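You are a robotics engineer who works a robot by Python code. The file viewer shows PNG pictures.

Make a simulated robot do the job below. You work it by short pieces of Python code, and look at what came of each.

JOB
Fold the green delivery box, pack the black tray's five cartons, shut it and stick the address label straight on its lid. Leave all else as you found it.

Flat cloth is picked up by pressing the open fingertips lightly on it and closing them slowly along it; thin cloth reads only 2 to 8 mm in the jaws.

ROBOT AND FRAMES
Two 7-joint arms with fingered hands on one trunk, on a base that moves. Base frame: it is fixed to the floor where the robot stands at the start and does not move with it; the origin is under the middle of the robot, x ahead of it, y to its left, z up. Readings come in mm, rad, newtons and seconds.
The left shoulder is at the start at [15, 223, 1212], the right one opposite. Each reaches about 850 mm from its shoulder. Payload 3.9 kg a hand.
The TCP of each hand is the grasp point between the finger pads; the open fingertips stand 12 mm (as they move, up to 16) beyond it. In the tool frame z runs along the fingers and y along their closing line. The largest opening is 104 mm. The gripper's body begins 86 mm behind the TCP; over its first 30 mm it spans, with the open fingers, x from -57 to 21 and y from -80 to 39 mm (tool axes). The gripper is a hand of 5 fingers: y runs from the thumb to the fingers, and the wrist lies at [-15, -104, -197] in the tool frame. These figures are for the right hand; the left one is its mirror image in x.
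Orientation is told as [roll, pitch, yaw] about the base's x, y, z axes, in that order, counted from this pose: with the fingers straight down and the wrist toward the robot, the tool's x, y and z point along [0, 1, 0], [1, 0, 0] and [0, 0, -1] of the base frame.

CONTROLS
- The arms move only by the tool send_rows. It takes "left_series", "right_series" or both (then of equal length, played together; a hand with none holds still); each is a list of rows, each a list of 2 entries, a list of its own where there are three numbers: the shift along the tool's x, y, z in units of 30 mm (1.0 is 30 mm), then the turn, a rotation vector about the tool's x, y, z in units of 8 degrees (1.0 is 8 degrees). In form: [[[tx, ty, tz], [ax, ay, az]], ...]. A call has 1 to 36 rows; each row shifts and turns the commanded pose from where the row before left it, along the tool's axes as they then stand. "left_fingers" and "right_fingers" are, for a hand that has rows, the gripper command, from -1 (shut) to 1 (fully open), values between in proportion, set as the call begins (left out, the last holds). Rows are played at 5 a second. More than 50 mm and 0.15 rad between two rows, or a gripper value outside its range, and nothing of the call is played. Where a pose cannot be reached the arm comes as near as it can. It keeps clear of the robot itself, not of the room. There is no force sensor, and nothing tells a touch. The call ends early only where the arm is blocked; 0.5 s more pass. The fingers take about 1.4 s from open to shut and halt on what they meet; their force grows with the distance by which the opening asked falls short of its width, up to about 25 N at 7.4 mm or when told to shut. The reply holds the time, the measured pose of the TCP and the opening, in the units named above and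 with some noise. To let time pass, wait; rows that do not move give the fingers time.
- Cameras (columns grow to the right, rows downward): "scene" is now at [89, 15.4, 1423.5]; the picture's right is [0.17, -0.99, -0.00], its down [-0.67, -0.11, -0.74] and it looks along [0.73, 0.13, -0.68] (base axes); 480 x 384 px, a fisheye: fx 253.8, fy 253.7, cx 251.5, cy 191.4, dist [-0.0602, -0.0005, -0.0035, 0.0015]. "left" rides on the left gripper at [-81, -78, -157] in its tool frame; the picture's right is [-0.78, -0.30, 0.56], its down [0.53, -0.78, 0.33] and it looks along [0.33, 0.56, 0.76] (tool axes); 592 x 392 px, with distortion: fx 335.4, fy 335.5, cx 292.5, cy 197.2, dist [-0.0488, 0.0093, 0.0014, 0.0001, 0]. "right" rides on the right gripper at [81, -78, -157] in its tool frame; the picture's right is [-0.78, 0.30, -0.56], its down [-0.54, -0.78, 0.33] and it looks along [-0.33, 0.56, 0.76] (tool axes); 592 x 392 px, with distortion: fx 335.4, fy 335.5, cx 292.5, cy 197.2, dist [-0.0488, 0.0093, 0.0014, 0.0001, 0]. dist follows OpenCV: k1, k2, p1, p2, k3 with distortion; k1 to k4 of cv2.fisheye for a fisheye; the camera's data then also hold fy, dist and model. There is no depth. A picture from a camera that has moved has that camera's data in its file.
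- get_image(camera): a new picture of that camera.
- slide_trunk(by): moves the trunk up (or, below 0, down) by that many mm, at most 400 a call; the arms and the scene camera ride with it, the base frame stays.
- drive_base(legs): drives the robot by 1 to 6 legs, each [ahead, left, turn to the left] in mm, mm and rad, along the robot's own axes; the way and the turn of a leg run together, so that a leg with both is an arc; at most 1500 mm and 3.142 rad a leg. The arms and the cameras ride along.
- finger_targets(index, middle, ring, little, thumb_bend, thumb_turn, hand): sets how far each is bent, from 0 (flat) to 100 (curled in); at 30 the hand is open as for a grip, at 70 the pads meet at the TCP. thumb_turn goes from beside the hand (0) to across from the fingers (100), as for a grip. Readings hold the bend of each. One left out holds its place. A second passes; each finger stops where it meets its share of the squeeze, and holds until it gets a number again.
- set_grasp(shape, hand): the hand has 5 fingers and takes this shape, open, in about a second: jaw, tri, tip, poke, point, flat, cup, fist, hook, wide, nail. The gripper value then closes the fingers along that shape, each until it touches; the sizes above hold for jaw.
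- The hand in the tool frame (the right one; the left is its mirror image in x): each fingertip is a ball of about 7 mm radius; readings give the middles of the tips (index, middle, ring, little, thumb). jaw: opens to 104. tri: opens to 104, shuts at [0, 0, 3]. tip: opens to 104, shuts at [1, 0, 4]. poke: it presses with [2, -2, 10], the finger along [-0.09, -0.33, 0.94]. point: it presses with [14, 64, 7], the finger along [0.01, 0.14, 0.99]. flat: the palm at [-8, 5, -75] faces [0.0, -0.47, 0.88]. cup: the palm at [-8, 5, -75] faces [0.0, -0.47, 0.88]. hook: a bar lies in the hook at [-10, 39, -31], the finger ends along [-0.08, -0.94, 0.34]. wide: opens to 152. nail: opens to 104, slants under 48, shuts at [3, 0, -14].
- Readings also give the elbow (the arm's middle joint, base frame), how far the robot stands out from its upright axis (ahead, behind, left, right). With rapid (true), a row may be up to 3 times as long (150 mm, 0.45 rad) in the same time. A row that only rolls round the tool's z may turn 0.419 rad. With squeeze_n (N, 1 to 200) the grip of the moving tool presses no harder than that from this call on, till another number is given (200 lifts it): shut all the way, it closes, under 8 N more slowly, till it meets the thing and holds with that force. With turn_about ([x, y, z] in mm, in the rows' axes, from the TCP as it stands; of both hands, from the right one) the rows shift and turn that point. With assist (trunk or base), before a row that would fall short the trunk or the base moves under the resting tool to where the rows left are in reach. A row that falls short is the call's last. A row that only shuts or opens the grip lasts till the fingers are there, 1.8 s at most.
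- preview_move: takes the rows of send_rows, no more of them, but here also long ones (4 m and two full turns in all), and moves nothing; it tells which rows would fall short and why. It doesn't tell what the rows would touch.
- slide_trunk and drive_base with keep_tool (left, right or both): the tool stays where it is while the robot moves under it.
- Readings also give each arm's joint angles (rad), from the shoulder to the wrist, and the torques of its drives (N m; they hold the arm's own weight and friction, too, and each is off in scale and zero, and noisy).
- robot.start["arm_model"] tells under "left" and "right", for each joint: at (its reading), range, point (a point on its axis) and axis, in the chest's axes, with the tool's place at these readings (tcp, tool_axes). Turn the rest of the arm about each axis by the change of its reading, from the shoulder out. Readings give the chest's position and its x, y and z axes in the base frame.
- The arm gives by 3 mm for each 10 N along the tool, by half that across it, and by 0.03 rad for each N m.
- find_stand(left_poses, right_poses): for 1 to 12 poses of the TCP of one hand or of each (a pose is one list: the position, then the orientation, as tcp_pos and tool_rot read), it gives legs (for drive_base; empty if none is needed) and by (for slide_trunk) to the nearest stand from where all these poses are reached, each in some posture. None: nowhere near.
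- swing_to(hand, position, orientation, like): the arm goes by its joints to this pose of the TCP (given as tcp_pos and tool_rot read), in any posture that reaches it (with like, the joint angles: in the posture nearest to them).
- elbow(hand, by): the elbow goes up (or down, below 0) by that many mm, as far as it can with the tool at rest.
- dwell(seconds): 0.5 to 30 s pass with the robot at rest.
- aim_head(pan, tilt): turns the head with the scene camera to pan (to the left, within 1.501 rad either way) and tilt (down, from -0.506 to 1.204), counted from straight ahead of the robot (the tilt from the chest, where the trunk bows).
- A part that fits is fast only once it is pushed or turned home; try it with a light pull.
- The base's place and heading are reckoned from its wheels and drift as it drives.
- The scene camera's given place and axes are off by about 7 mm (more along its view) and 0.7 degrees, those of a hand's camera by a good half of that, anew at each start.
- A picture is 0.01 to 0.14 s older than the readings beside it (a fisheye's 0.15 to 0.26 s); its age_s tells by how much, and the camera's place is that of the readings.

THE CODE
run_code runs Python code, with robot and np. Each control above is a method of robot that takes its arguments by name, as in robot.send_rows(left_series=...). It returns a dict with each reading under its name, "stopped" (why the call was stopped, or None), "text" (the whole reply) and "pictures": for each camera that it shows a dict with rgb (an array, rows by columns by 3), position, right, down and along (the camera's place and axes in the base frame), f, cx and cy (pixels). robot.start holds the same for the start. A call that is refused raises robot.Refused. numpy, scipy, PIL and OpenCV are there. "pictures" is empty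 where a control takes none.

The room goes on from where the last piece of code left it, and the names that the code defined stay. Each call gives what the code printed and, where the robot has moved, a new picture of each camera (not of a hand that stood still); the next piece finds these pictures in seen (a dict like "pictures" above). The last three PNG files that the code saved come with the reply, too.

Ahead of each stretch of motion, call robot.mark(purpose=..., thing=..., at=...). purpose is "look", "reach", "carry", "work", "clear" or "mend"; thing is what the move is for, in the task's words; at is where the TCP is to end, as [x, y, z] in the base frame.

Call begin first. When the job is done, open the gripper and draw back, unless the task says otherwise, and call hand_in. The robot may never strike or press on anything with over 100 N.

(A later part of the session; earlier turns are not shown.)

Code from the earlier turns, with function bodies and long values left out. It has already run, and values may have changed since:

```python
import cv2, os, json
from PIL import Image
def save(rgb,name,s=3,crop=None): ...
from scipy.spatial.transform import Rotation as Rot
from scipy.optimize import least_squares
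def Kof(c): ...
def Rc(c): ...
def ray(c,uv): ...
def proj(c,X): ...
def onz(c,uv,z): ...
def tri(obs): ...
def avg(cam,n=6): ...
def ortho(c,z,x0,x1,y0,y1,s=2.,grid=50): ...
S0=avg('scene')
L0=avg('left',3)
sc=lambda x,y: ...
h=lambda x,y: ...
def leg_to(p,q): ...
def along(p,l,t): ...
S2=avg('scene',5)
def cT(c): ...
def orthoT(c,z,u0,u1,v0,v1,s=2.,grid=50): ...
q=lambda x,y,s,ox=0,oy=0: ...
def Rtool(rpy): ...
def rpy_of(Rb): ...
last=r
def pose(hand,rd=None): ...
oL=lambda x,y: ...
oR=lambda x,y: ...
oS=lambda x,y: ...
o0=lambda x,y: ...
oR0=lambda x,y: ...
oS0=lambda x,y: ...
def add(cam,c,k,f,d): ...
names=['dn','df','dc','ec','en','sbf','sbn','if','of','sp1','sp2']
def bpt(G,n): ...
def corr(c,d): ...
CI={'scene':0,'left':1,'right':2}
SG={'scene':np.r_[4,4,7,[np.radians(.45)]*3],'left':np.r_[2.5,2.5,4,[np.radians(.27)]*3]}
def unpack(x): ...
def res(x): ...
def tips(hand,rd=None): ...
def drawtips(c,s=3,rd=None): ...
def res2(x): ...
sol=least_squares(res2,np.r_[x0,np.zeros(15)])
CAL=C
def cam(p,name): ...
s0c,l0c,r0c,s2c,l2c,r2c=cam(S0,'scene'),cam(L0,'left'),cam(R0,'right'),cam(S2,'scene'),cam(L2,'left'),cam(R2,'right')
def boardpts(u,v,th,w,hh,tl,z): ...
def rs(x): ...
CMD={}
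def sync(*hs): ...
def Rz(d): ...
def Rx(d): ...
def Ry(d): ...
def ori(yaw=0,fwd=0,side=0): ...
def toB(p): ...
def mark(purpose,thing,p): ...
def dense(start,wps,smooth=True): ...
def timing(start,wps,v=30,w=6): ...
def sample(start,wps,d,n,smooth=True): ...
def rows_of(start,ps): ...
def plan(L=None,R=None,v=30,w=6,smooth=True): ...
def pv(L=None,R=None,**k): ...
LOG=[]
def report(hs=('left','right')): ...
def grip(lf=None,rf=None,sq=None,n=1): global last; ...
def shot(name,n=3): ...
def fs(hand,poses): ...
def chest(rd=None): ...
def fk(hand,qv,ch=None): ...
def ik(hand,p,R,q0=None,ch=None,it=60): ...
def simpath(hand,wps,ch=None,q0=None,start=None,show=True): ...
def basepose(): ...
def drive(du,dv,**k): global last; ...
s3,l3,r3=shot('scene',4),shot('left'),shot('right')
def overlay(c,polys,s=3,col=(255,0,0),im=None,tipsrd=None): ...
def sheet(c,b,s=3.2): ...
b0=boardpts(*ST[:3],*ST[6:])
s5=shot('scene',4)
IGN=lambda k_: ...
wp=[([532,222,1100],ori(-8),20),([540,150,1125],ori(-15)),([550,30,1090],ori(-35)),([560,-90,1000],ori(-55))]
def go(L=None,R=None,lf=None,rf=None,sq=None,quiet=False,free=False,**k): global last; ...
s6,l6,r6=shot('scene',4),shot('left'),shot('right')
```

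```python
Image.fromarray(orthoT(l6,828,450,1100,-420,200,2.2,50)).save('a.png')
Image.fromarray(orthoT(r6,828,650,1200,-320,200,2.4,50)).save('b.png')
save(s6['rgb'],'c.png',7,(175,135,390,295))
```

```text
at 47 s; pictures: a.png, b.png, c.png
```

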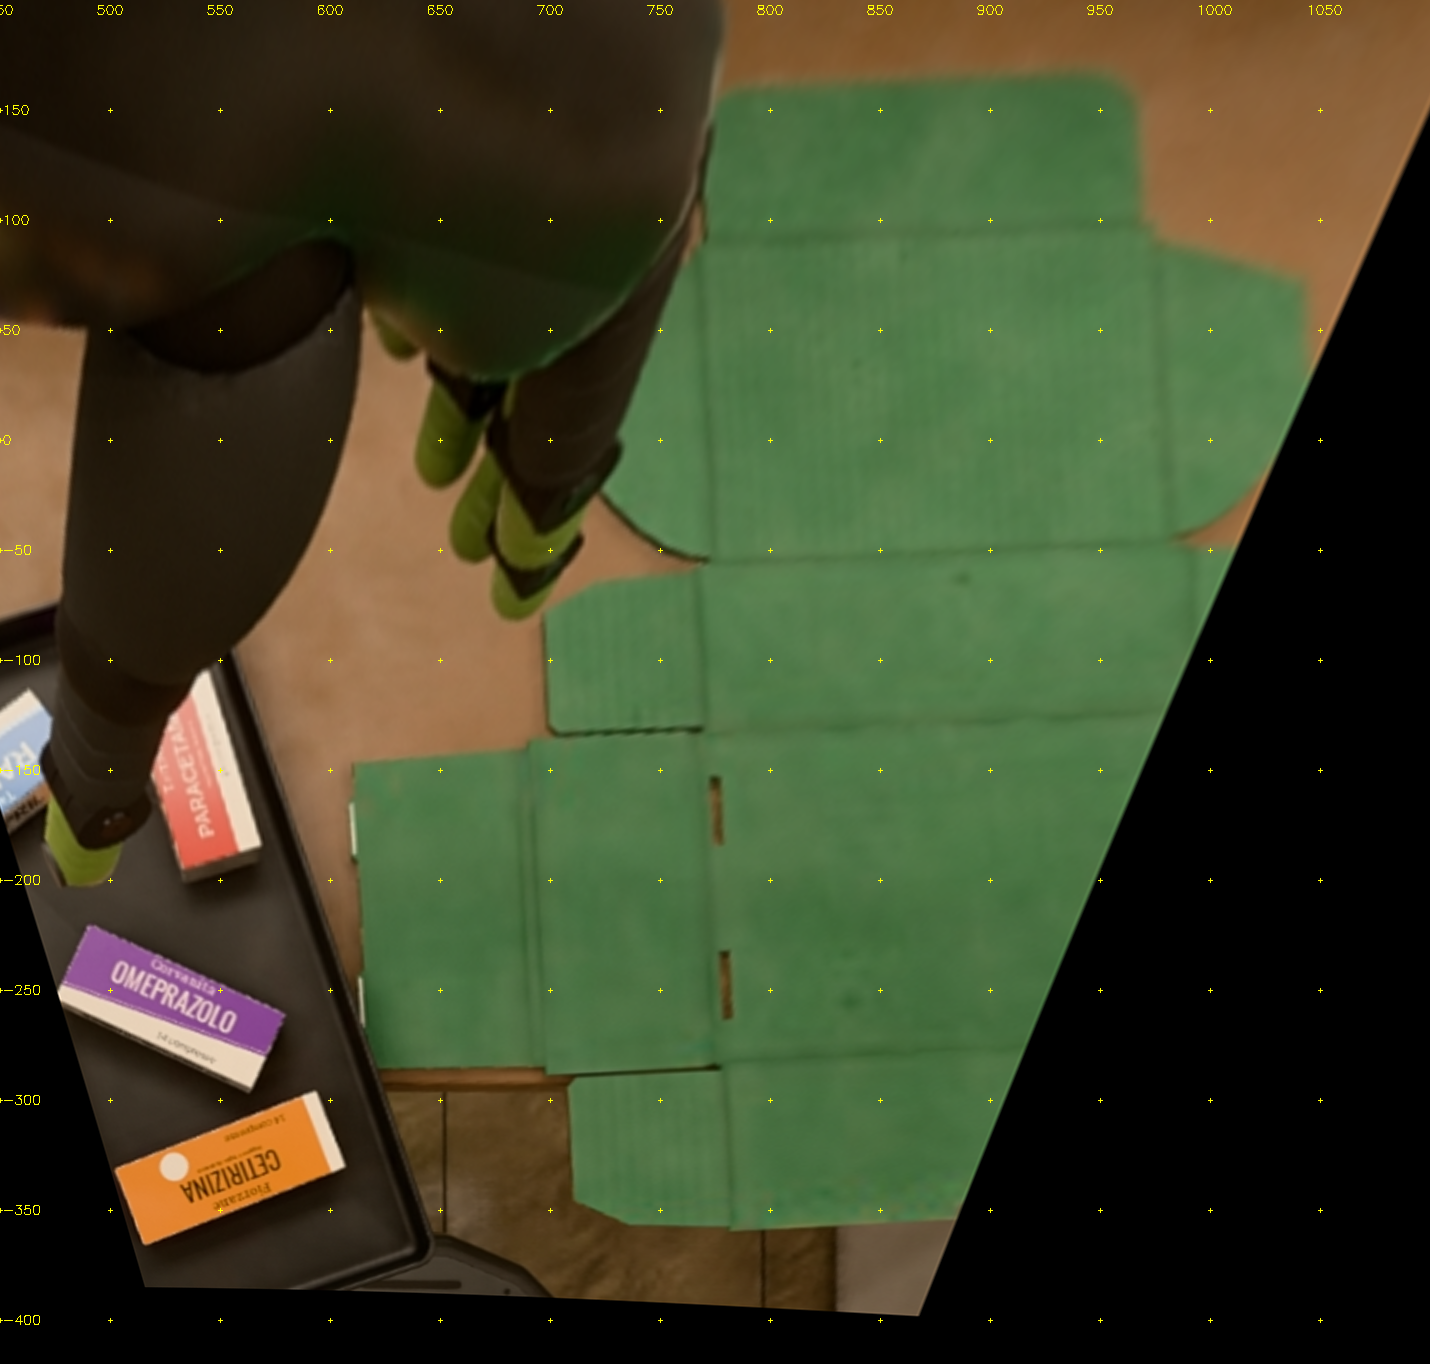

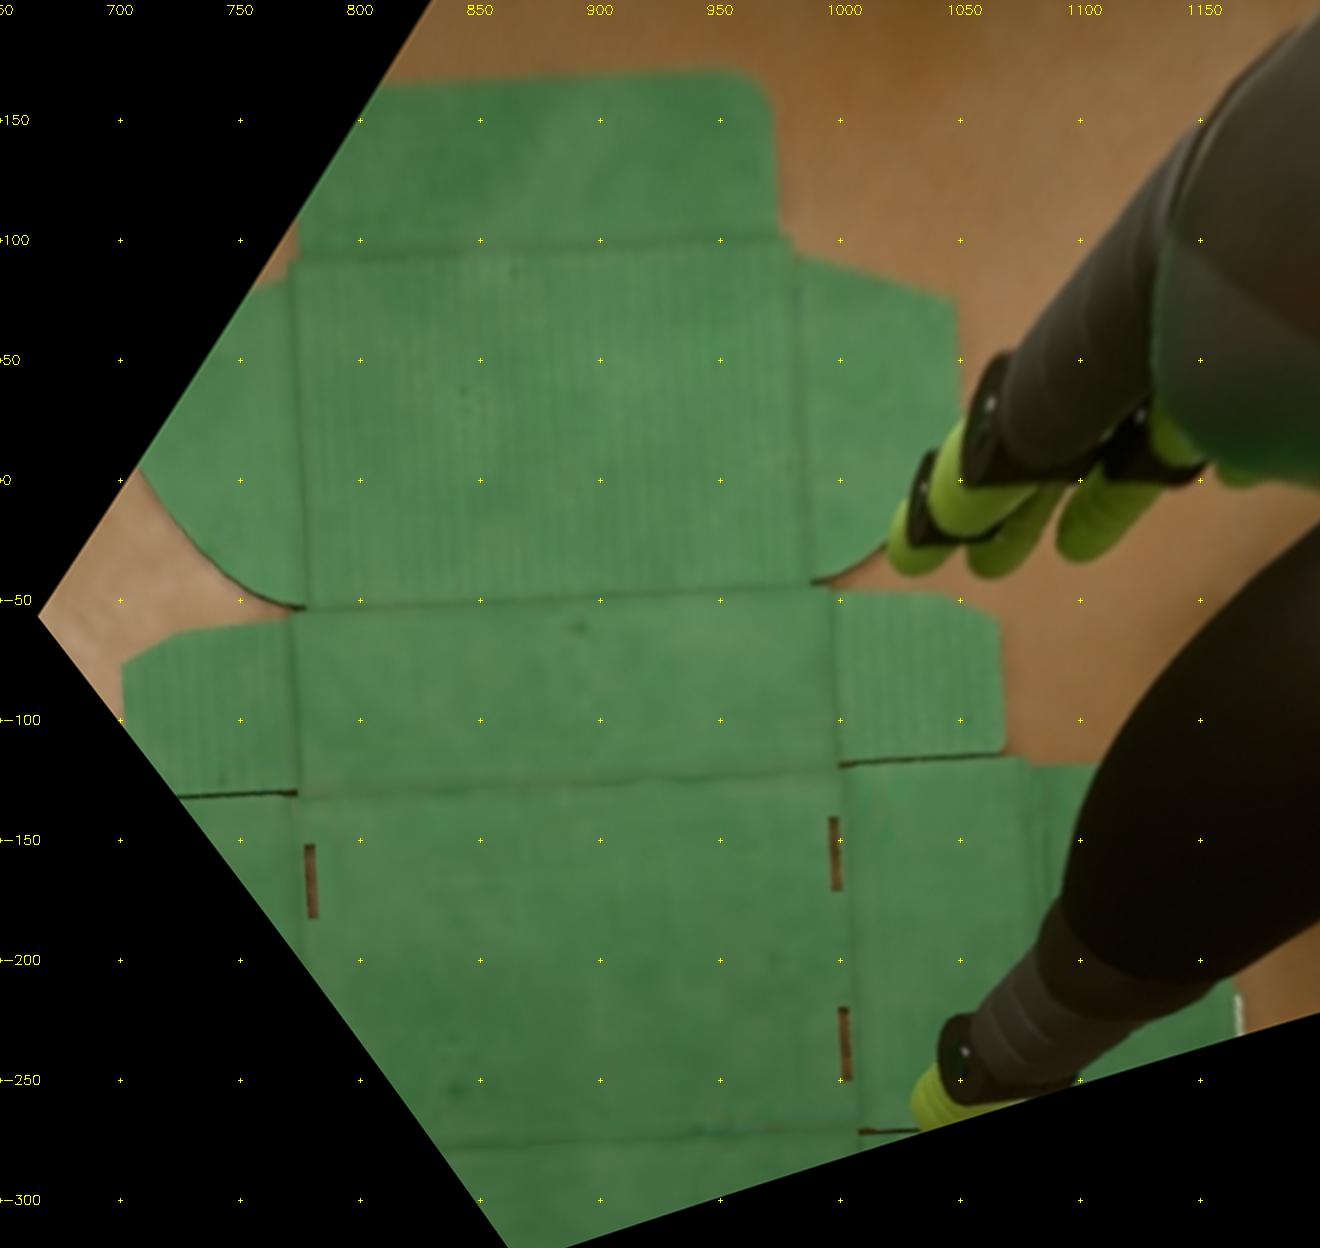

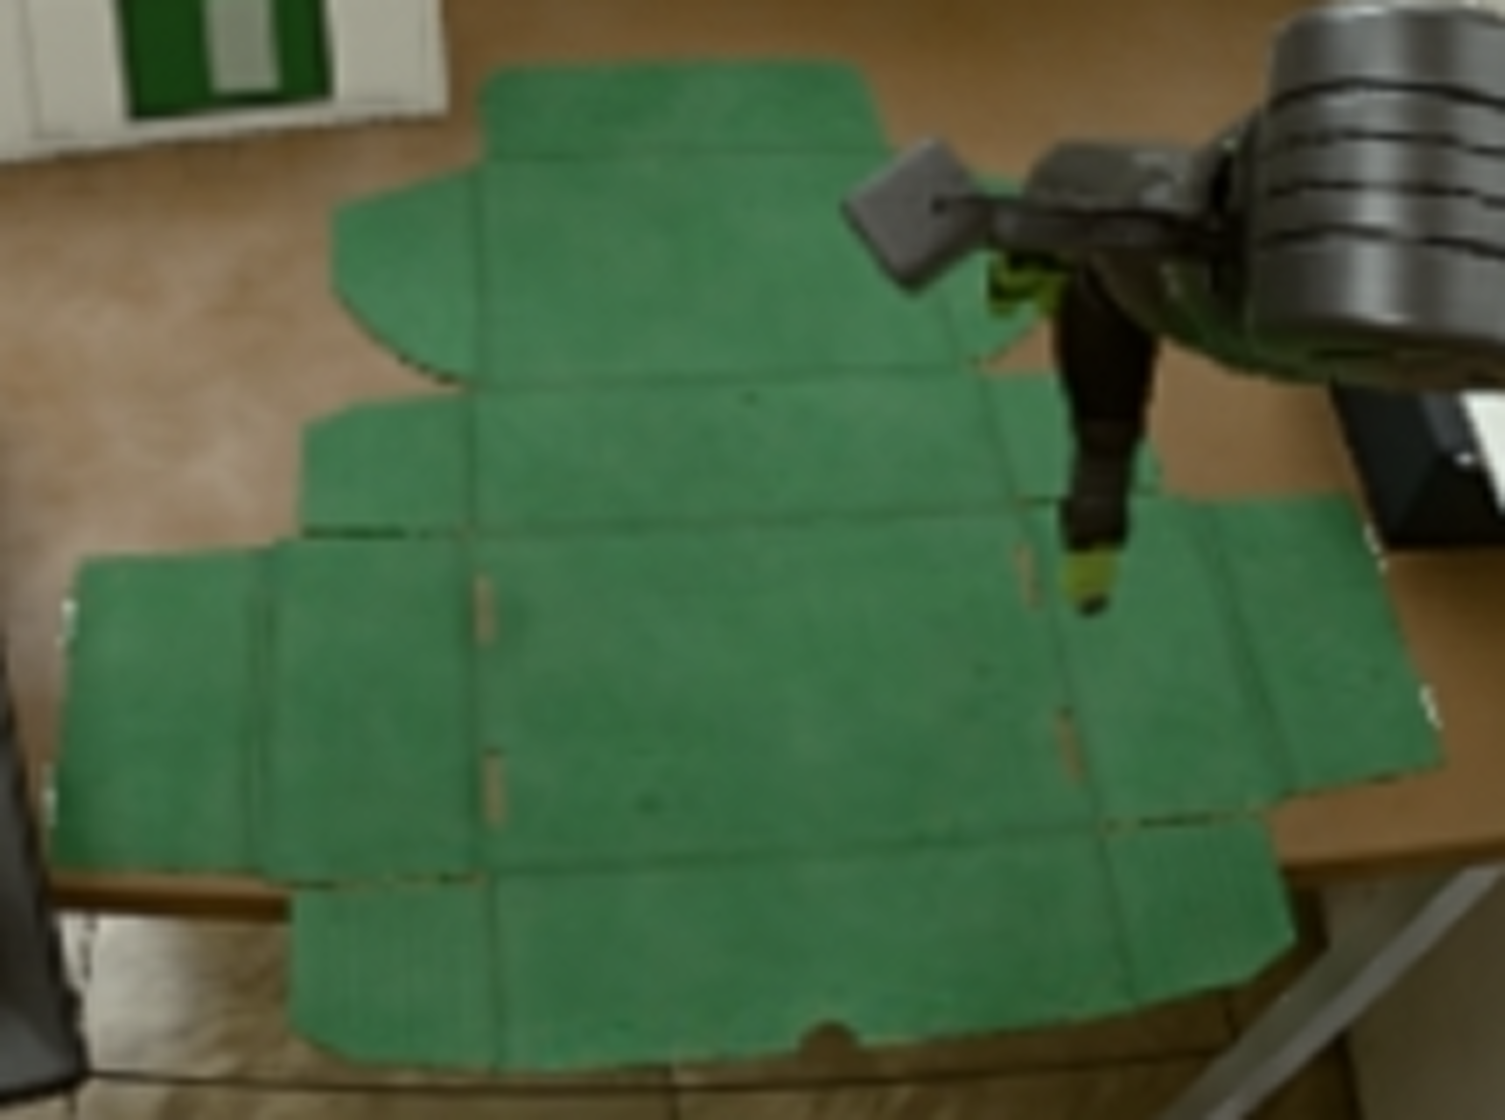

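```python
def uncorr(c):
    d=CAL[c['name']]; R2_=Rc(c); R=(R2_.T@Rot.from_rotvec(d[3:6]).as_matrix().T).T
    e=dict(c); e['right'],e['down'],e['along']=R; e['position']=c['position']-R.T@d[:3]; return e
for c in LOG: c['raw']=uncorr(c)
def cam(p,name):
    raw=cT(p); d=corr(raw,CAL[name]); d['name']=name; d['raw']=raw; return d
f6l=lambda x,y:proj(l6,[450+x/2.2,200-y/2.2,828])[0]; f6r=lambda x,y:proj(r6,[650+x/2.4,200-y/2.4,828])[0]; f6s=lambda x,y:np.array(q(x,y,7,175,135))
add('left',l6['raw'],2,f6l,{'dnL':(710,560),'dnR':(1172,537),'dfR':(1306,279),'ecL':(544,611),'enL':(704,728),'sbfL':(715,776),'sbnL':(719,844),'sffL':(724,951),'sfnL':(728,1019),'fnL':(720,1066),'ifL':(353,763),'ofL':(527,741),'sp1':(961,578),'sp2':(857,364)})
add('right',r6['raw'],2,f6r,{'dnL':(305,608),'dnR':(811,582),'dfR':(957,299),'ecL':(122,664),'ecR':(1000,620),'enL':(297,793),'enR':(839,765),'sbfL':(309,844),'sbnL':(313,919),'sbfR':(833,817),'sbnR':(837,891),'sffR':(843,1007),'sfnR':(847,1080),'fnR':(859,1132),'ofR':(1029,756),'sp1':(579,628),'sp2':(464,391)})
add('scene',s6['raw'],2,f6s,{'dnL':(478,383),'dfL':(333,211),'dcL':(333,287),'ecL':(303,428),'enL':(473,530),'sbcL':(485,610),'sfcL':(495,790),'sbcR':(1027,573),'sfcR':(1070,746),'ifL':(80,560),'ifR':(1348,496),'inR':(1447,765),'fnL':(488,877),'fnR':(1100,826),'sp1':(749,398)})
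NB=3
def unpack(x):
    C={k:x[6*i:6*i+6]*SG[k] for k,i in CI.items()}; z=x[18]; B=x[19:19+3*NB].reshape(NB,3); o=19+3*NB
    G={n:x[o+2*i:o+2+2*i] for i,n in enumerate(names)}; return C,z,B,G
x1=np.r_[sol.x[:25],891,-200,.05,sol.x[25:]]
sol=least_squares(res2,x1); C,zb,B,G=unpack(sol.x)
print({k:np.r_[v[:3],np.degrees(v[3:])].round(2).tolist() for k,v in C.items()},zb,B[:,:2],np.degrees(B[:,2]),G,sol.x[-15:])
rr=res(sol.x[:-15])[18:].reshape(-1,2)*.5; print('rms',np.sqrt((rr**2).mean()),res2(sol.x)[-18:])
cov=np.linalg.inv(sol.jac.T@sol.jac); print('sd',np.sqrt(np.diag(cov))[18:28].round(2))
```

```text
{'scene': [2.36, -1.11, 14.55, 0.24, 0.25, -0.04], 'left': [-3.91, -1.69, -5.85, -0.28, 0.31, 0.13], 'right': [-2.77, -6.07, 6.6, 0.05, -0.25, -0.09]} 822.4161438874658 [[ 876.2 -208.1]
 [ 892.  -196.4]
 [ 892.5 -198.1]] [0.  3.6 3.1] {'dn': array([106.8, 155. ]), 'df': array([174. , 270.4]), 'dc': array([174.1, 218.3]), 'ec': array([185.1, 135.4]), 'en': array([114.7,  77.5]), 'sbf': array([110.6,  55.7]), 'sbn': array([110.6,  24.6]), 'if': array([275.9,  69.9]), 'of': array([194.9,  76.8]), 'sp1': array([  7.9, 141. ]), 'sp2': array([-35.3, 242.4])} [ 3.  -0.4  1.2  2.   0.1  1.4  2.9 -0.2  1.9 -0.   0.   0.   2.9  1.6 -0.4]
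rms 0.3689696721311149 [-0.4  0.5  0.2 -0.2 -0.6  1.5 -0.8  0.5 -0.  -0.6  0.6 -0.1  0.9  0.1 -0.8  0.1 -0.5  0. ]
sd [1.6 1.  0.6 0.  0.5 0.7 0.  0.6 0.7 0. ]
at 47 s; pictures: none, as the robot has not moved
```

```python
CAL=C
def recal(c):
    d=corr(c['raw'],CAL[c['name']]); d.update(name=c['name'],raw=c['raw'],rd=c.get('rd')); return d
s6,l6,r6=recal(s6),recal(l6),recal(r6)
s0c=cam(S0,'scene'); l0c=cam(L0,'left')
print('rim then',tri([(s0c,sc(612,722)),(l0c,h(922,768))]))
TRAY0=onz(s0c,[sc(607,720),sc(1150,672),sc(1232,935),sc(612,1012)],836); print(TRAY0,TRAY0.mean(0))
print('table corners then',onz(s0c,[sc(1330,1000),q(733,241,10,205,95)],820.5))
def swivel(hand,qv,dz_target,ch=None):
    qv=np.array(qv,float); p,R,pts,axs=fk(hand,qv,ch)
    for _ in range(200):
        P_,R_,pts,axs=fk(hand,qv,ch); J=np.r_[np.cross(axs,P_-pts).T/300,axs.T]; n=np.linalg.svd(J)[2][-1]
        dz=(np.cross(axs[:3],pts[3]-pts[:3]).T@n[:3])[2]; err=dz_target-pts[3][2]
        if abs(err)<2 or abs(dz)<5: break
        qv=ik(hand,p,R,qv+n*np.clip(err/dz,-.06,.06),ch)[0]
    return qv
simpath('right',[([955,-205,900],ori(20)),([955,-205,833],ori(20))])
qs=swivel('right',last['right_joint angles'],1080); print(qs.round(2),fk('right',qs)[2][3])
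simpath('right',[([955,-205,900],ori(20)),([955,-205,833],ori(20))],q0=qs)
simpath('left',[([570,-400,930],ori(-68)),([573,-425,836],ori(-71)),([470,-250,836],ori(-90))])
save(s6['rgb'],'a.png',9,(85,180,200,310)); save(l6['rgb'],'b.png',4,(330,190,592,392))
```

```text
rim then (array([564.4,  76.2, 837. ]), [array([0., 0.]), array([-0.1,  0. ])])
[[ 567.    79.4  836. ]
 [ 565.1 -247.2  836. ]
 [ 378.7 -244.4  836. ]
 [ 376.    77.5  836. ]] [471.7 -83.7 836. ]
table corners then [[ 334.3 -294.   820.5]
 [1309.1 -299.8  820.5]]
right [ 955. -205.  900.] err 0/0 worst 0 elbow [1268. -423. 1180.] wrist [1005. -298. 1097.] q [1.47, 0.92, -1.82, 2.08, 0.74, -0.94, 1.11]
right [ 955. -205.  833.] err 0/0 worst 0 elbow [1258. -418. 1145.] wrist [1005. -298. 1030.] q [1.32, 0.88, -1.85, 1.98, 0.56, -0.85, 1.19]
[ 1.   0.8 -0.9  2.2  0.7 -1.7  1.1] [1239.5 -428.4 1080. ]
right [ 955. -205.  900.] err 0/0 worst 0 elbow [1255. -464. 1058.] wrist [1005. -298. 1097.] q [0.81, 0.86, -1.01, 2.08, 0.69, -1.24, 0.73]
right [ 955. -205.  833.] err 0/0 worst 0 elbow [1248. -478. 1034.] wrist [1005. -298. 1030.] q [0.7, 0.83, -1.07, 1.98, 0.56, -1.09, 0.74]
left [ 570. -400.  930.] err 0/0 worst 0 elbow [ 245. -613. 1209.] wrist [ 467. -425. 1127.] q [0.14, 1.59, -0.52, 2.47, 1.51, -0.7, -0.38]
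left [ 573. -425.  836.] err 0/0 worst 0 elbow [ 250. -617. 1151.] wrist [ 469. -445. 1033.] q [-0.01, 1.43, -0.68, 2.36, 1.23, -0.6, -0.47]
left [ 470. -250.  836.] err 0/0 worst 0 elbow [ 297. -529. 1063.] wrist [ 366. -235. 1033.] q [0.53, 1.03, -0.65, 1.54, 1.74, -1.34, -1.38]
at 47 s; pictures: a.png, b.png
```

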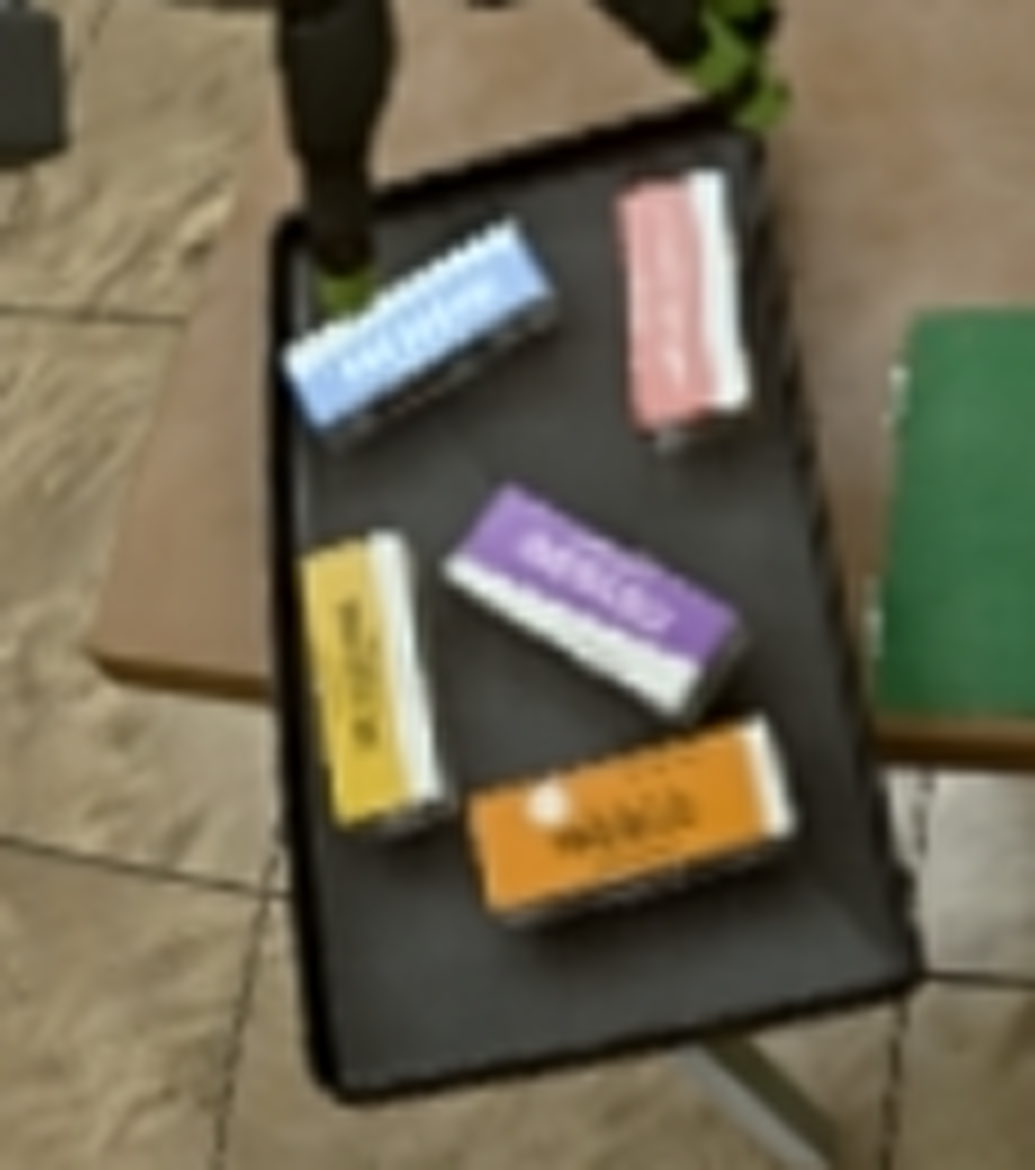

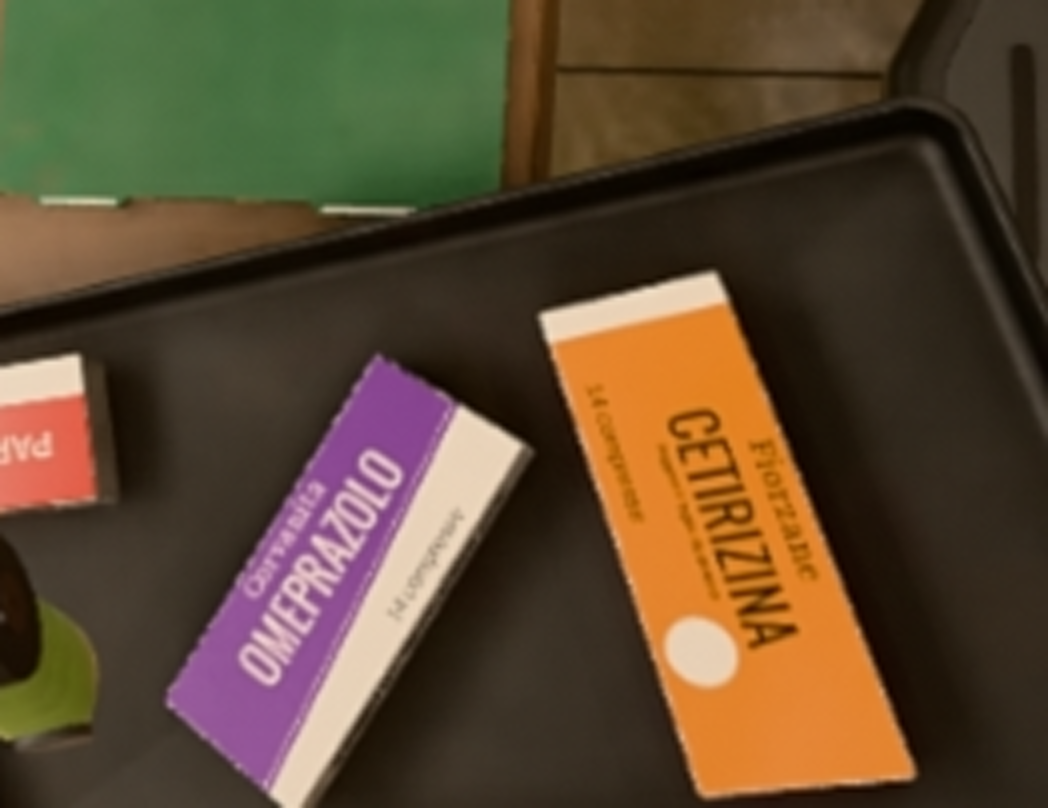

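```python
for zt in(1040,1010,980):
    qs=swivel('right',last['right_joint angles'],zt); print(qs.round(2),fk('right',qs)[2][3])
    simpath('right',[([955,-205,833],ori(20)),([1040,-300,870],ori(20)),([1060,-200,900],ori(90)),([1000,-200,860],ori(90)),([1060,-290,830],ori(60,40))],q0=qs)
```

```text
[ 0.8  0.7 -0.7  2.2  0.6 -1.8  1. ] [1216.1 -433.8 1040. ]
right [ 955. -205.  833.] err 0/0 worst 0 elbow [1233. -495. 1004.] wrist [1005. -298. 1030.] q [0.55, 0.76, -0.88, 1.98, 0.54, -1.16, 0.62]
right [1040. -300.  870.] err 0/0 worst 0 elbow [1323. -584. 1099.] wrist [1090. -393. 1067.] q [0.31, 1.23, -0.74, 2.32, 0.63, -0.98, 0.73]
right [1060. -200.  900.] err 0/0 worst 0 elbow [1272. -468. 1083.] wrist [1164. -185. 1097.] q [0.87, 0.93, -0.86, 1.52, 1.75, -1.38, -1.18]
right [1000. -200.  860.] err 0/0 worst 0 elbow [1246. -453. 1057.] wrist [1104. -185. 1057.] q [0.83, 0.82, -0.92, 1.54, 1.65, -1.28, -1.1]
right [1060. -290.  830.] err 0/0 worst 0 elbow [1297. -652. 1038.] wrist [1247. -380.  914.] q [-0.2, 1.03, -0.27, 1.68, 2.58, -0.78, -1.89]
[ 0.7  0.6 -0.6  2.2  0.5 -1.9  0.8] [1191.4 -438.8 1010. ]
right [ 955. -205.  833.] err 0/0 worst 0 elbow [1215. -510.  978.] wrist [1005. -298. 1030.] q [0.45, 0.68, -0.72, 1.98, 0.51, -1.22, 0.5]
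right [1040. -300.  870.] err 0/0 worst 0 elbow [1312. -599. 1067.] wrist [1090. -393. 1067.] q [0.13, 1.14, -0.51, 2.32, 0.65, -1.06, 0.62]
right [1060. -200.  900.] err 0/0 worst 0 elbow [1263. -470. 1065.] wrist [1164. -185. 1097.] q [0.79, 0.88, -0.72, 1.52, 1.68, -1.45, -1.17]
right [1000. -200.  860.] err 0/0 worst 0 elbow [1236. -457. 1039.] wrist [1104. -185. 1057.] q [0.76, 0.77, -0.79, 1.54, 1.58, -1.35, -1.1]
right [1060. -290.  830.] err 0/0 worst 0 elbow [1278. -666. 1012.] wrist [1247. -380.  914.] q [-0.24, 0.92, -0.12, 1.68, 2.39, -0.86, -1.75]
[ 0.6  0.5 -0.5  2.2  0.4 -1.9  0.7] [1157.5 -444.8  980. ]
right [ 955. -205.  833.] err 0/0 worst 0 elbow [1188. -526.  950.] wrist [1005. -298. 1030.] q [0.35, 0.57, -0.56, 1.98, 0.47, -1.28, 0.37]
right [1040. -300.  870.] err 0/0 worst 0 elbow [1283. -621. 1017.] wrist [1090. -393. 1067.] q [-0.02, 0.96, -0.28, 2.32, 0.66, -1.18, 0.43]
right [1060. -200.  900.] err 0/0 worst 0 elbow [1251. -471. 1046.] wrist [1164. -185. 1097.] q [0.72, 0.82, -0.59, 1.52, 1.6, -1.53, -1.17]
right [1000. -200.  860.] err 0/0 worst 0 elbow [1224. -461. 1021.] wrist [1104. -185. 1057.] q [0.69, 0.71, -0.66, 1.54, 1.5, -1.43, -1.1]
right [1060. -290.  830.] err 0/0 worst 0 elbow [1252. -675.  984.] wrist [1247. -380.  914.] q [-0.25, 0.79, 0.01, 1.68, 2.2, -0.96, -1.64]
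at 47 s; pictures: none, as the robot has not moved
```

```python
mark('mend','black tray',[573,-440,900])
drive(-80,0)
s7=shot('scene',4)
simpath('right',[([940,-200,900],ori(15)),([940,-200,833],ori(15))])
simpath('left',[([560,-400,950],ori(-75)),([580,-440,850],ori(-84)),([470,-260,836],ori(-103))])
Image.fromarray(orthoT(s7,836,300,800,-480,150,2,50)).save('a.png')
```

```text
base (array([ 718.1, -641.8,    0. ]), np.float64(1.5670206734209355)) None {}
right [ 940. -200.  900.] err 0/0 worst 0 elbow [1219. -463. 1186.] wrist [ 981. -297. 1097.] q [1.47, 1.08, -1.82, 2.08, 0.77, -0.88, 1.05]
right [ 940. -200.  833.] err 0/0 worst 0 elbow [1209. -453. 1157.] wrist [ 981. -297. 1030.] q [1.32, 1.02, -1.85, 1.97, 0.58, -0.78, 1.15]
left [ 560. -400.  950.] err 31/4 worst 31 elbow [ 210. -543. 1067.] wrist [ 446. -366. 1137.] q [0.46, 1.08, -0.58, 2.36, 1.47, -1.24, -0.34]
left [ 580. -440.  850.] err 0/0 worst 30 elbow [ 216. -593. 1036.] wrist [ 474. -436. 1047.] q [0.14, 1.05, -0.72, 2.45, 1.08, -1.06, -0.45]
left [ 470. -260.  836.] err 0/0 worst 0 elbow [ 245. -497. 1038.] wrist [ 372. -222. 1033.] q [0.61, 0.9, -0.73, 1.64, 1.65, -1.43, -1.35]
at 49 s; pictures: scene, right, left, a.png
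```

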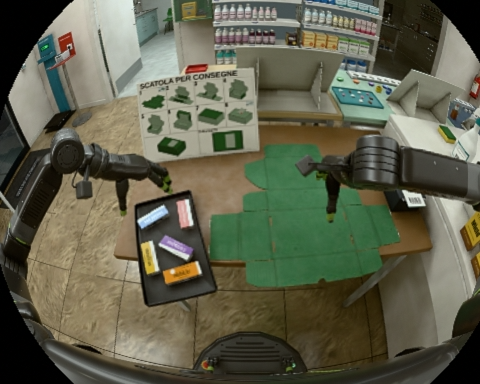

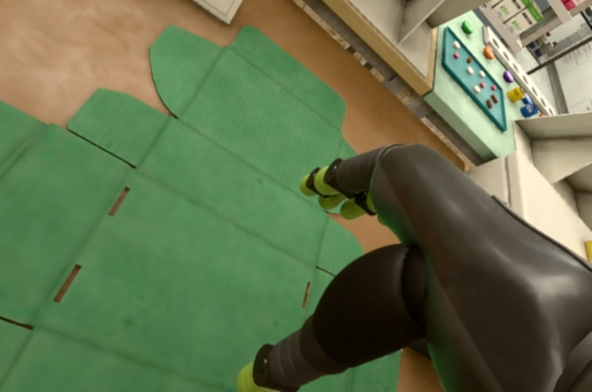

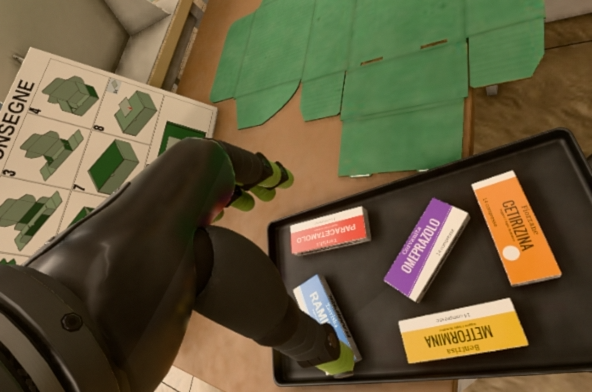

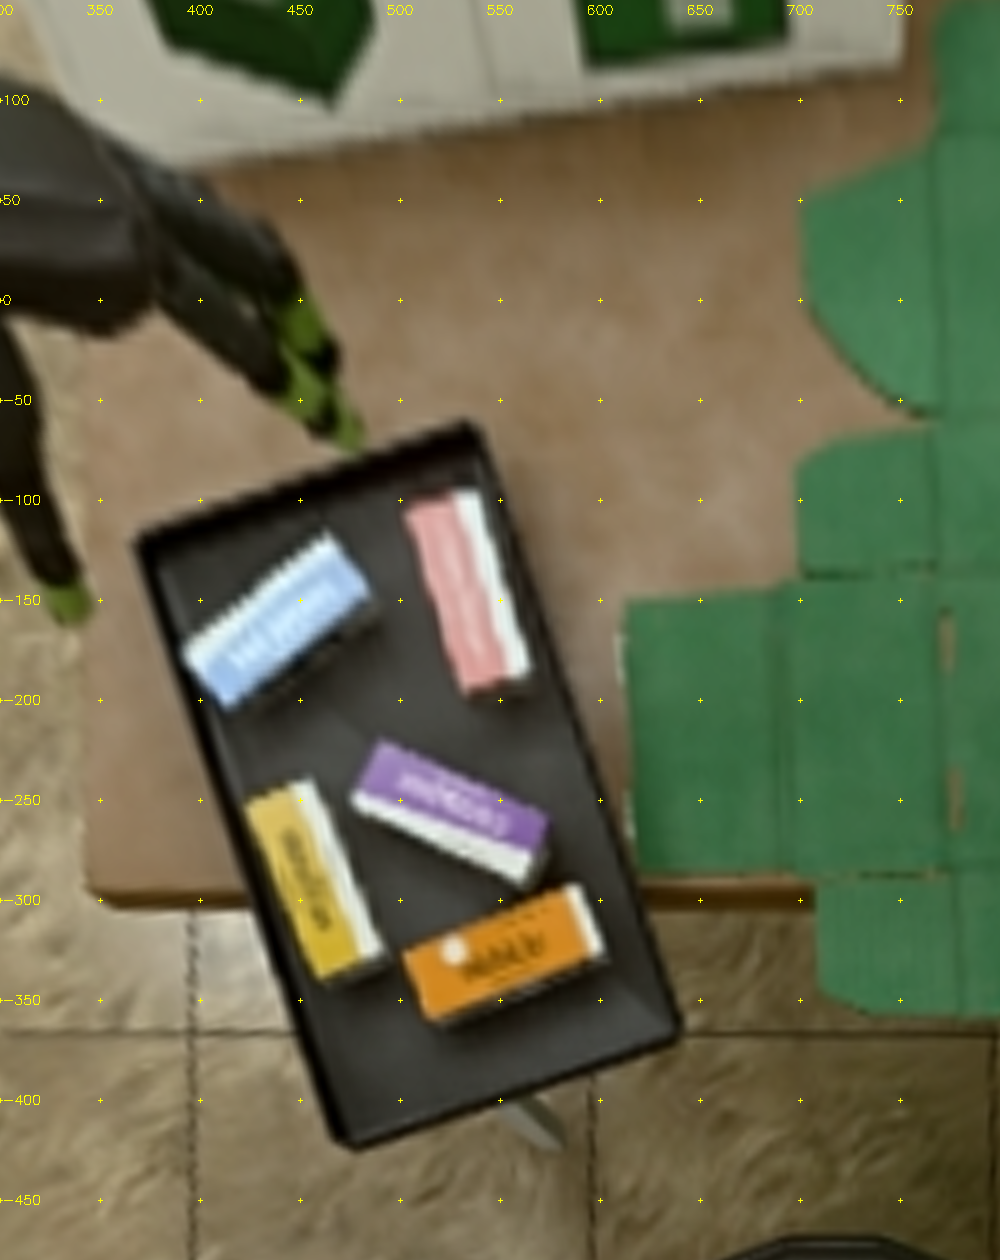

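```python
wl=[([520,-320,915],ori(-68)),([565,-425,872],ori(-83)),([567,-436,846],ori(-85),20)]
wr=[([940,-190,930],ori(12)),([941,-170,880],ori(22)),([941,-166,850],ori(25),20)]
simpath('left',wl); pv(L=wl,R=wr,v=35)
```

```text
left [ 520. -320.  915.] err 0/0 worst 0 elbow [ 200. -554. 1081.] wrist [ 417. -345. 1112.] q [0.44, 1.14, -0.61, 2.25, 1.38, -1.09, -0.36]
left [ 565. -425.  872.] err 0/0 worst 0 elbow [ 200. -580. 1068.] wrist [ 459. -423. 1069.] q [0.25, 1.14, -0.74, 2.45, 1.2, -1.02, -0.44]
left [ 567. -436.  846.] err 0/0 worst 0 elbow [ 203. -587. 1060.] wrist [ 462. -430. 1043.] q [0.2, 1.13, -0.79, 2.42, 1.15, -0.97, -0.5]
10 rows: ['every row is in reach']
at 49 s; pictures: scene
```

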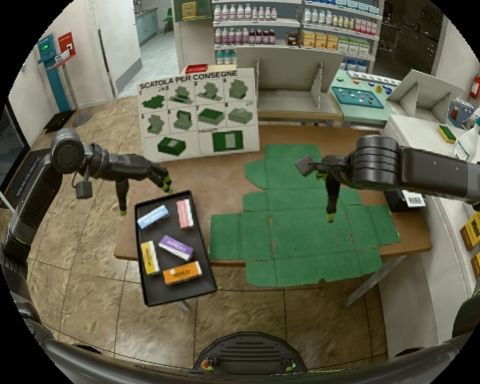

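```python
mark('mend','black tray',[567,-436,846])
go(L=wl,R=wr,v=35,rf=-1,sq=8,free=True)
print(last['right_fingertips'],last['right_bend'])
s8,l8,r8=shot('scene',3),shot('left'),shot('right')
Image.fromarray(orthoT(r8,822.4,740,1060,-300,20,4,50)).save('a.png')
Image.fromarray(orthoT(l8,836,450,800,-520,-200,3,50)).save('b.png')
```

```text
left at [ 567.6 -436.9  845.4] err [ 0.6 -0.9 -0.6] rot err [ 0.2 -0.2 -0.1] w 104.0 elbow [ 207.4 -587.1 1066.4] tq [4.54, 9.42, 3.71, 3.35, 0.26, 0.64, 0.01]
right at [ 944.2 -168.   850.4] err [ 3.2 -2.   0.4] rot err [-0.2 -0.1  0.1] w 15.9 elbow [1205.  -440.9 1167.9] tq [18.3, 1.36, 8.71, 1.48, -0.43, 0.28, 0.04]
[[6.4, 10.7, 3.9], [-10.7, 11.5, 3.8], [-27.7, 12.3, 0.4], [-43.0, 43.5, -12.6], [-0.4, -18.8, 2.8]] [67.0, 66.0, 66.0, 44.0, 61.0, 100.0]
at 52 s; pictures: scene, right, left, a.png, b.png
```

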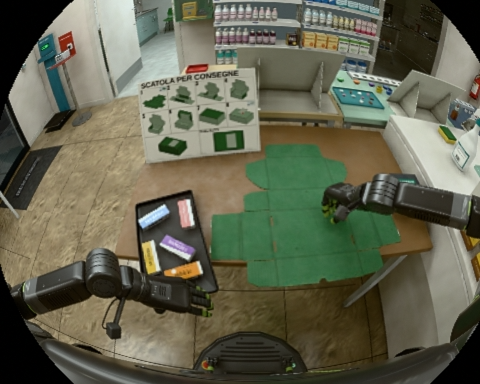

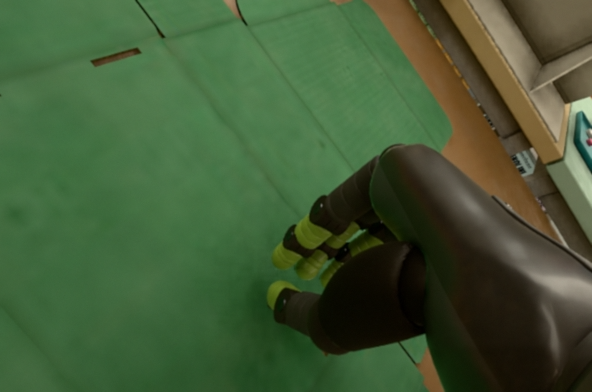

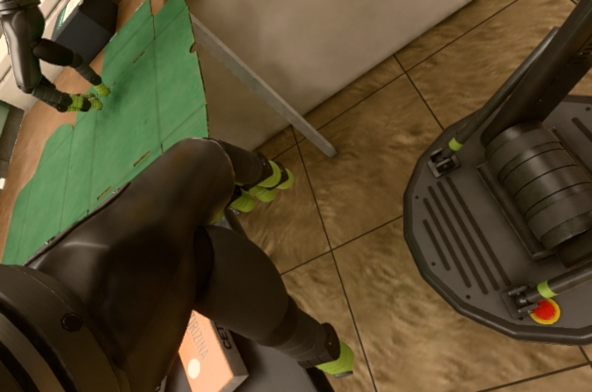

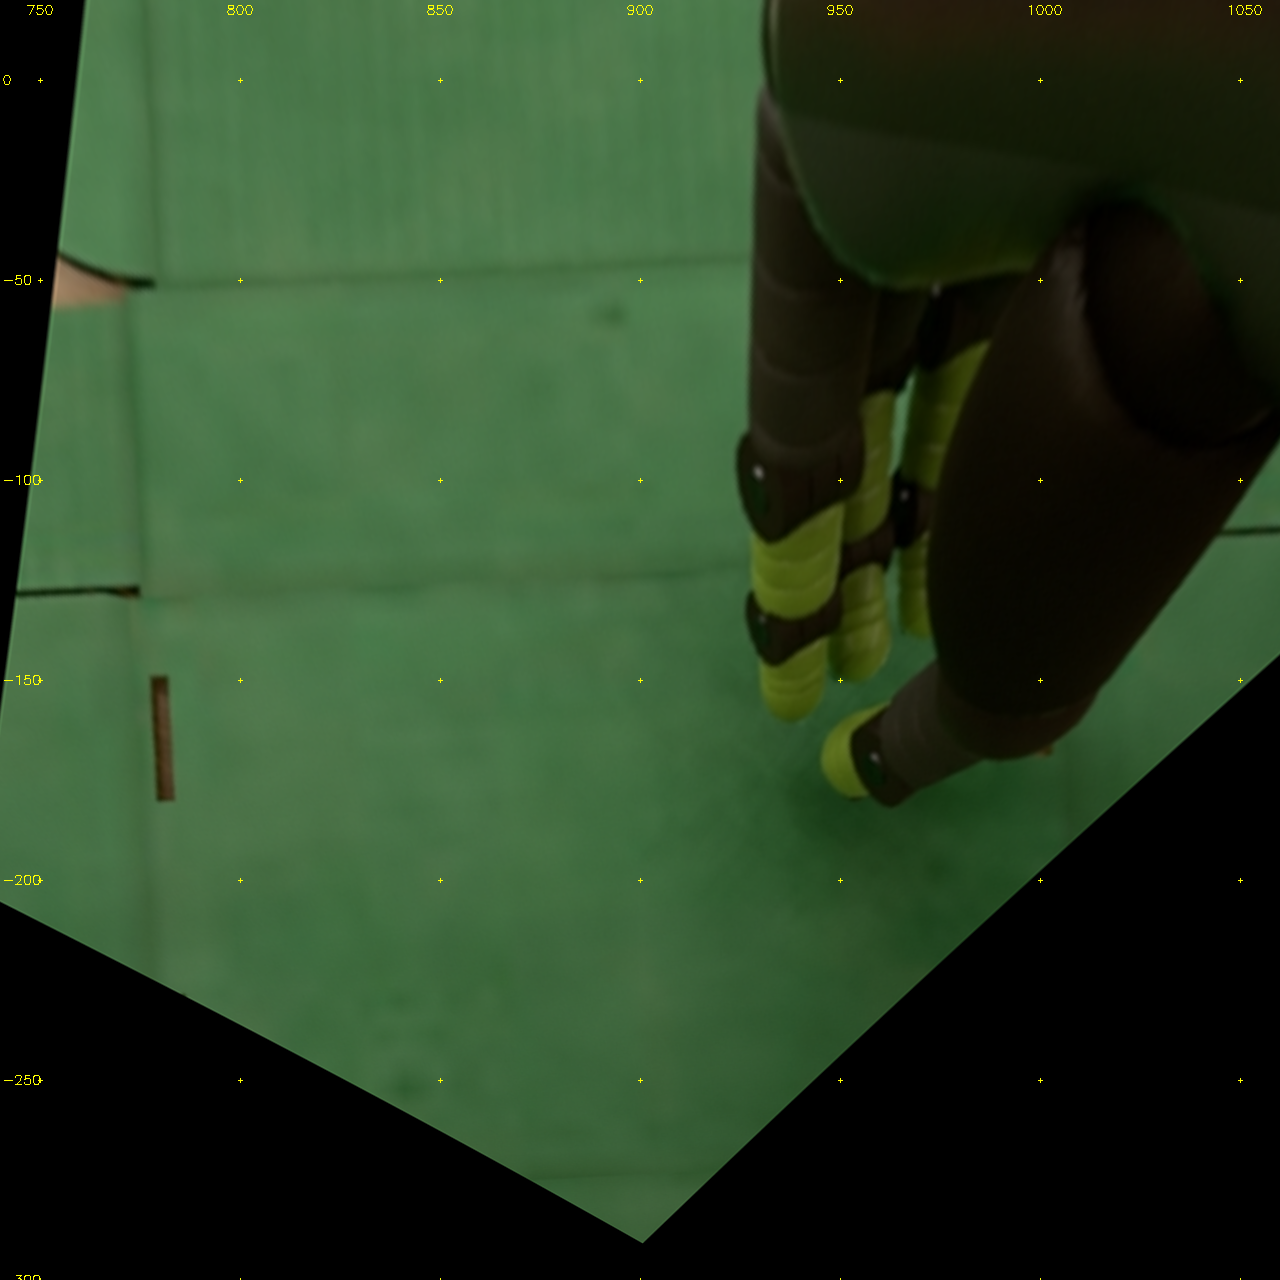

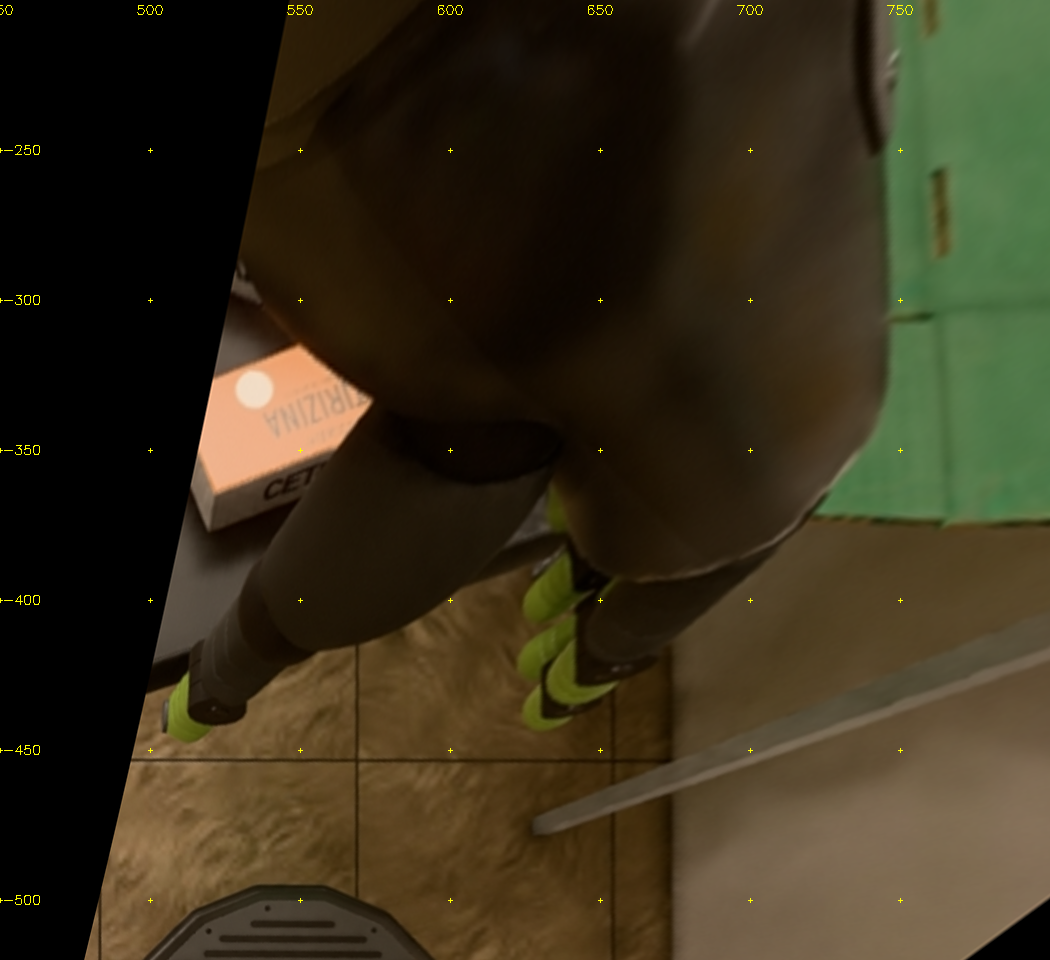

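```python
mark('reach','green delivery box',[944,-168,831])
go(R=[([944,-168,831],None)],v=8)
print(last['right_fingertips'],last['right_bend']); print(tips('right'))
```

```text
right at [ 943.1 -166.9  834.7] err [-0.9  1.1  3.7] rot err [ 0.   0.1 -0. ] w 0.0 elbow [1204.3 -440.4 1155.5] tq [15.63, 2.01, 6.64, 1.12, -0.39, 0.15, -0.12]
[[5.6, 3.6, 3.5], [-10.8, 1.8, 3.3], [-27.4, 3.9, -0.3], [-43.0, 43.5, -12.6], [-0.3, -6.4, 2.3]] [70.0, 71.0, 71.0, 44.0, 71.0, 100.0]
[[ 936.5 -166.1  831.2]
 [ 952.1 -160.7  831.4]
 [ 966.3 -151.8  835. ]
 [ 963.7 -109.3  847.2]
 [ 946.1 -172.6  832.4]]
at 54 s; pictures: scene, right
```

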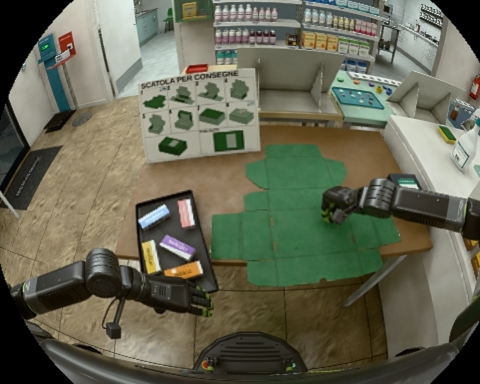

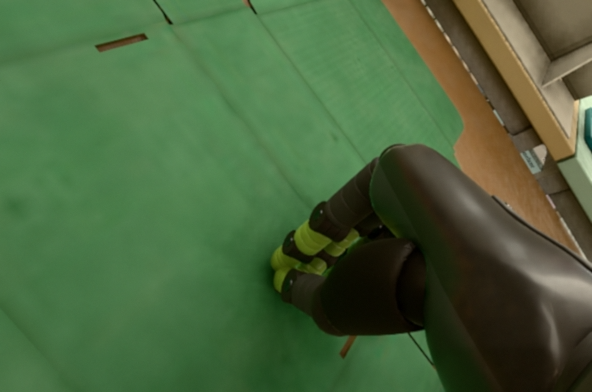

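```python
wl=[([566,-428,834],ori(-85.5),10),([534,-362,834],ori(-92)),([498,-314,835.5],ori(-99)),([464,-271,835.5],ori(-104))]
pv(L=wl,v=15,w=4)
mark('mend','black tray',[464,-271,835.5])
go(L=wl,v=15,w=4)
s9=shot('scene',4)
im=orthoT(s9,836,300,800,-400,200,2,50)
cv2.polylines(im,[np.c_[(TRAY0[:,0]+3-300)*2,(200-TRAY0[:,1]-4)*2].astype(np.int32)],True,(255,0,0),1)
Image.fromarray(im).save('a.png')
```

```text
16 rows: ['every row is in reach']
left at [ 462.4 -272.9  836.7] err [-1.6 -1.9  1.2] rot err [ 0.  0. -0.] w 100.6 elbow [ 239.9 -506.6 1051.4] tq [11.95, 8.7, 5.57, 1.7, 0.42, 0.24, 0.01]
at 57 s; pictures: scene, left, a.png
```

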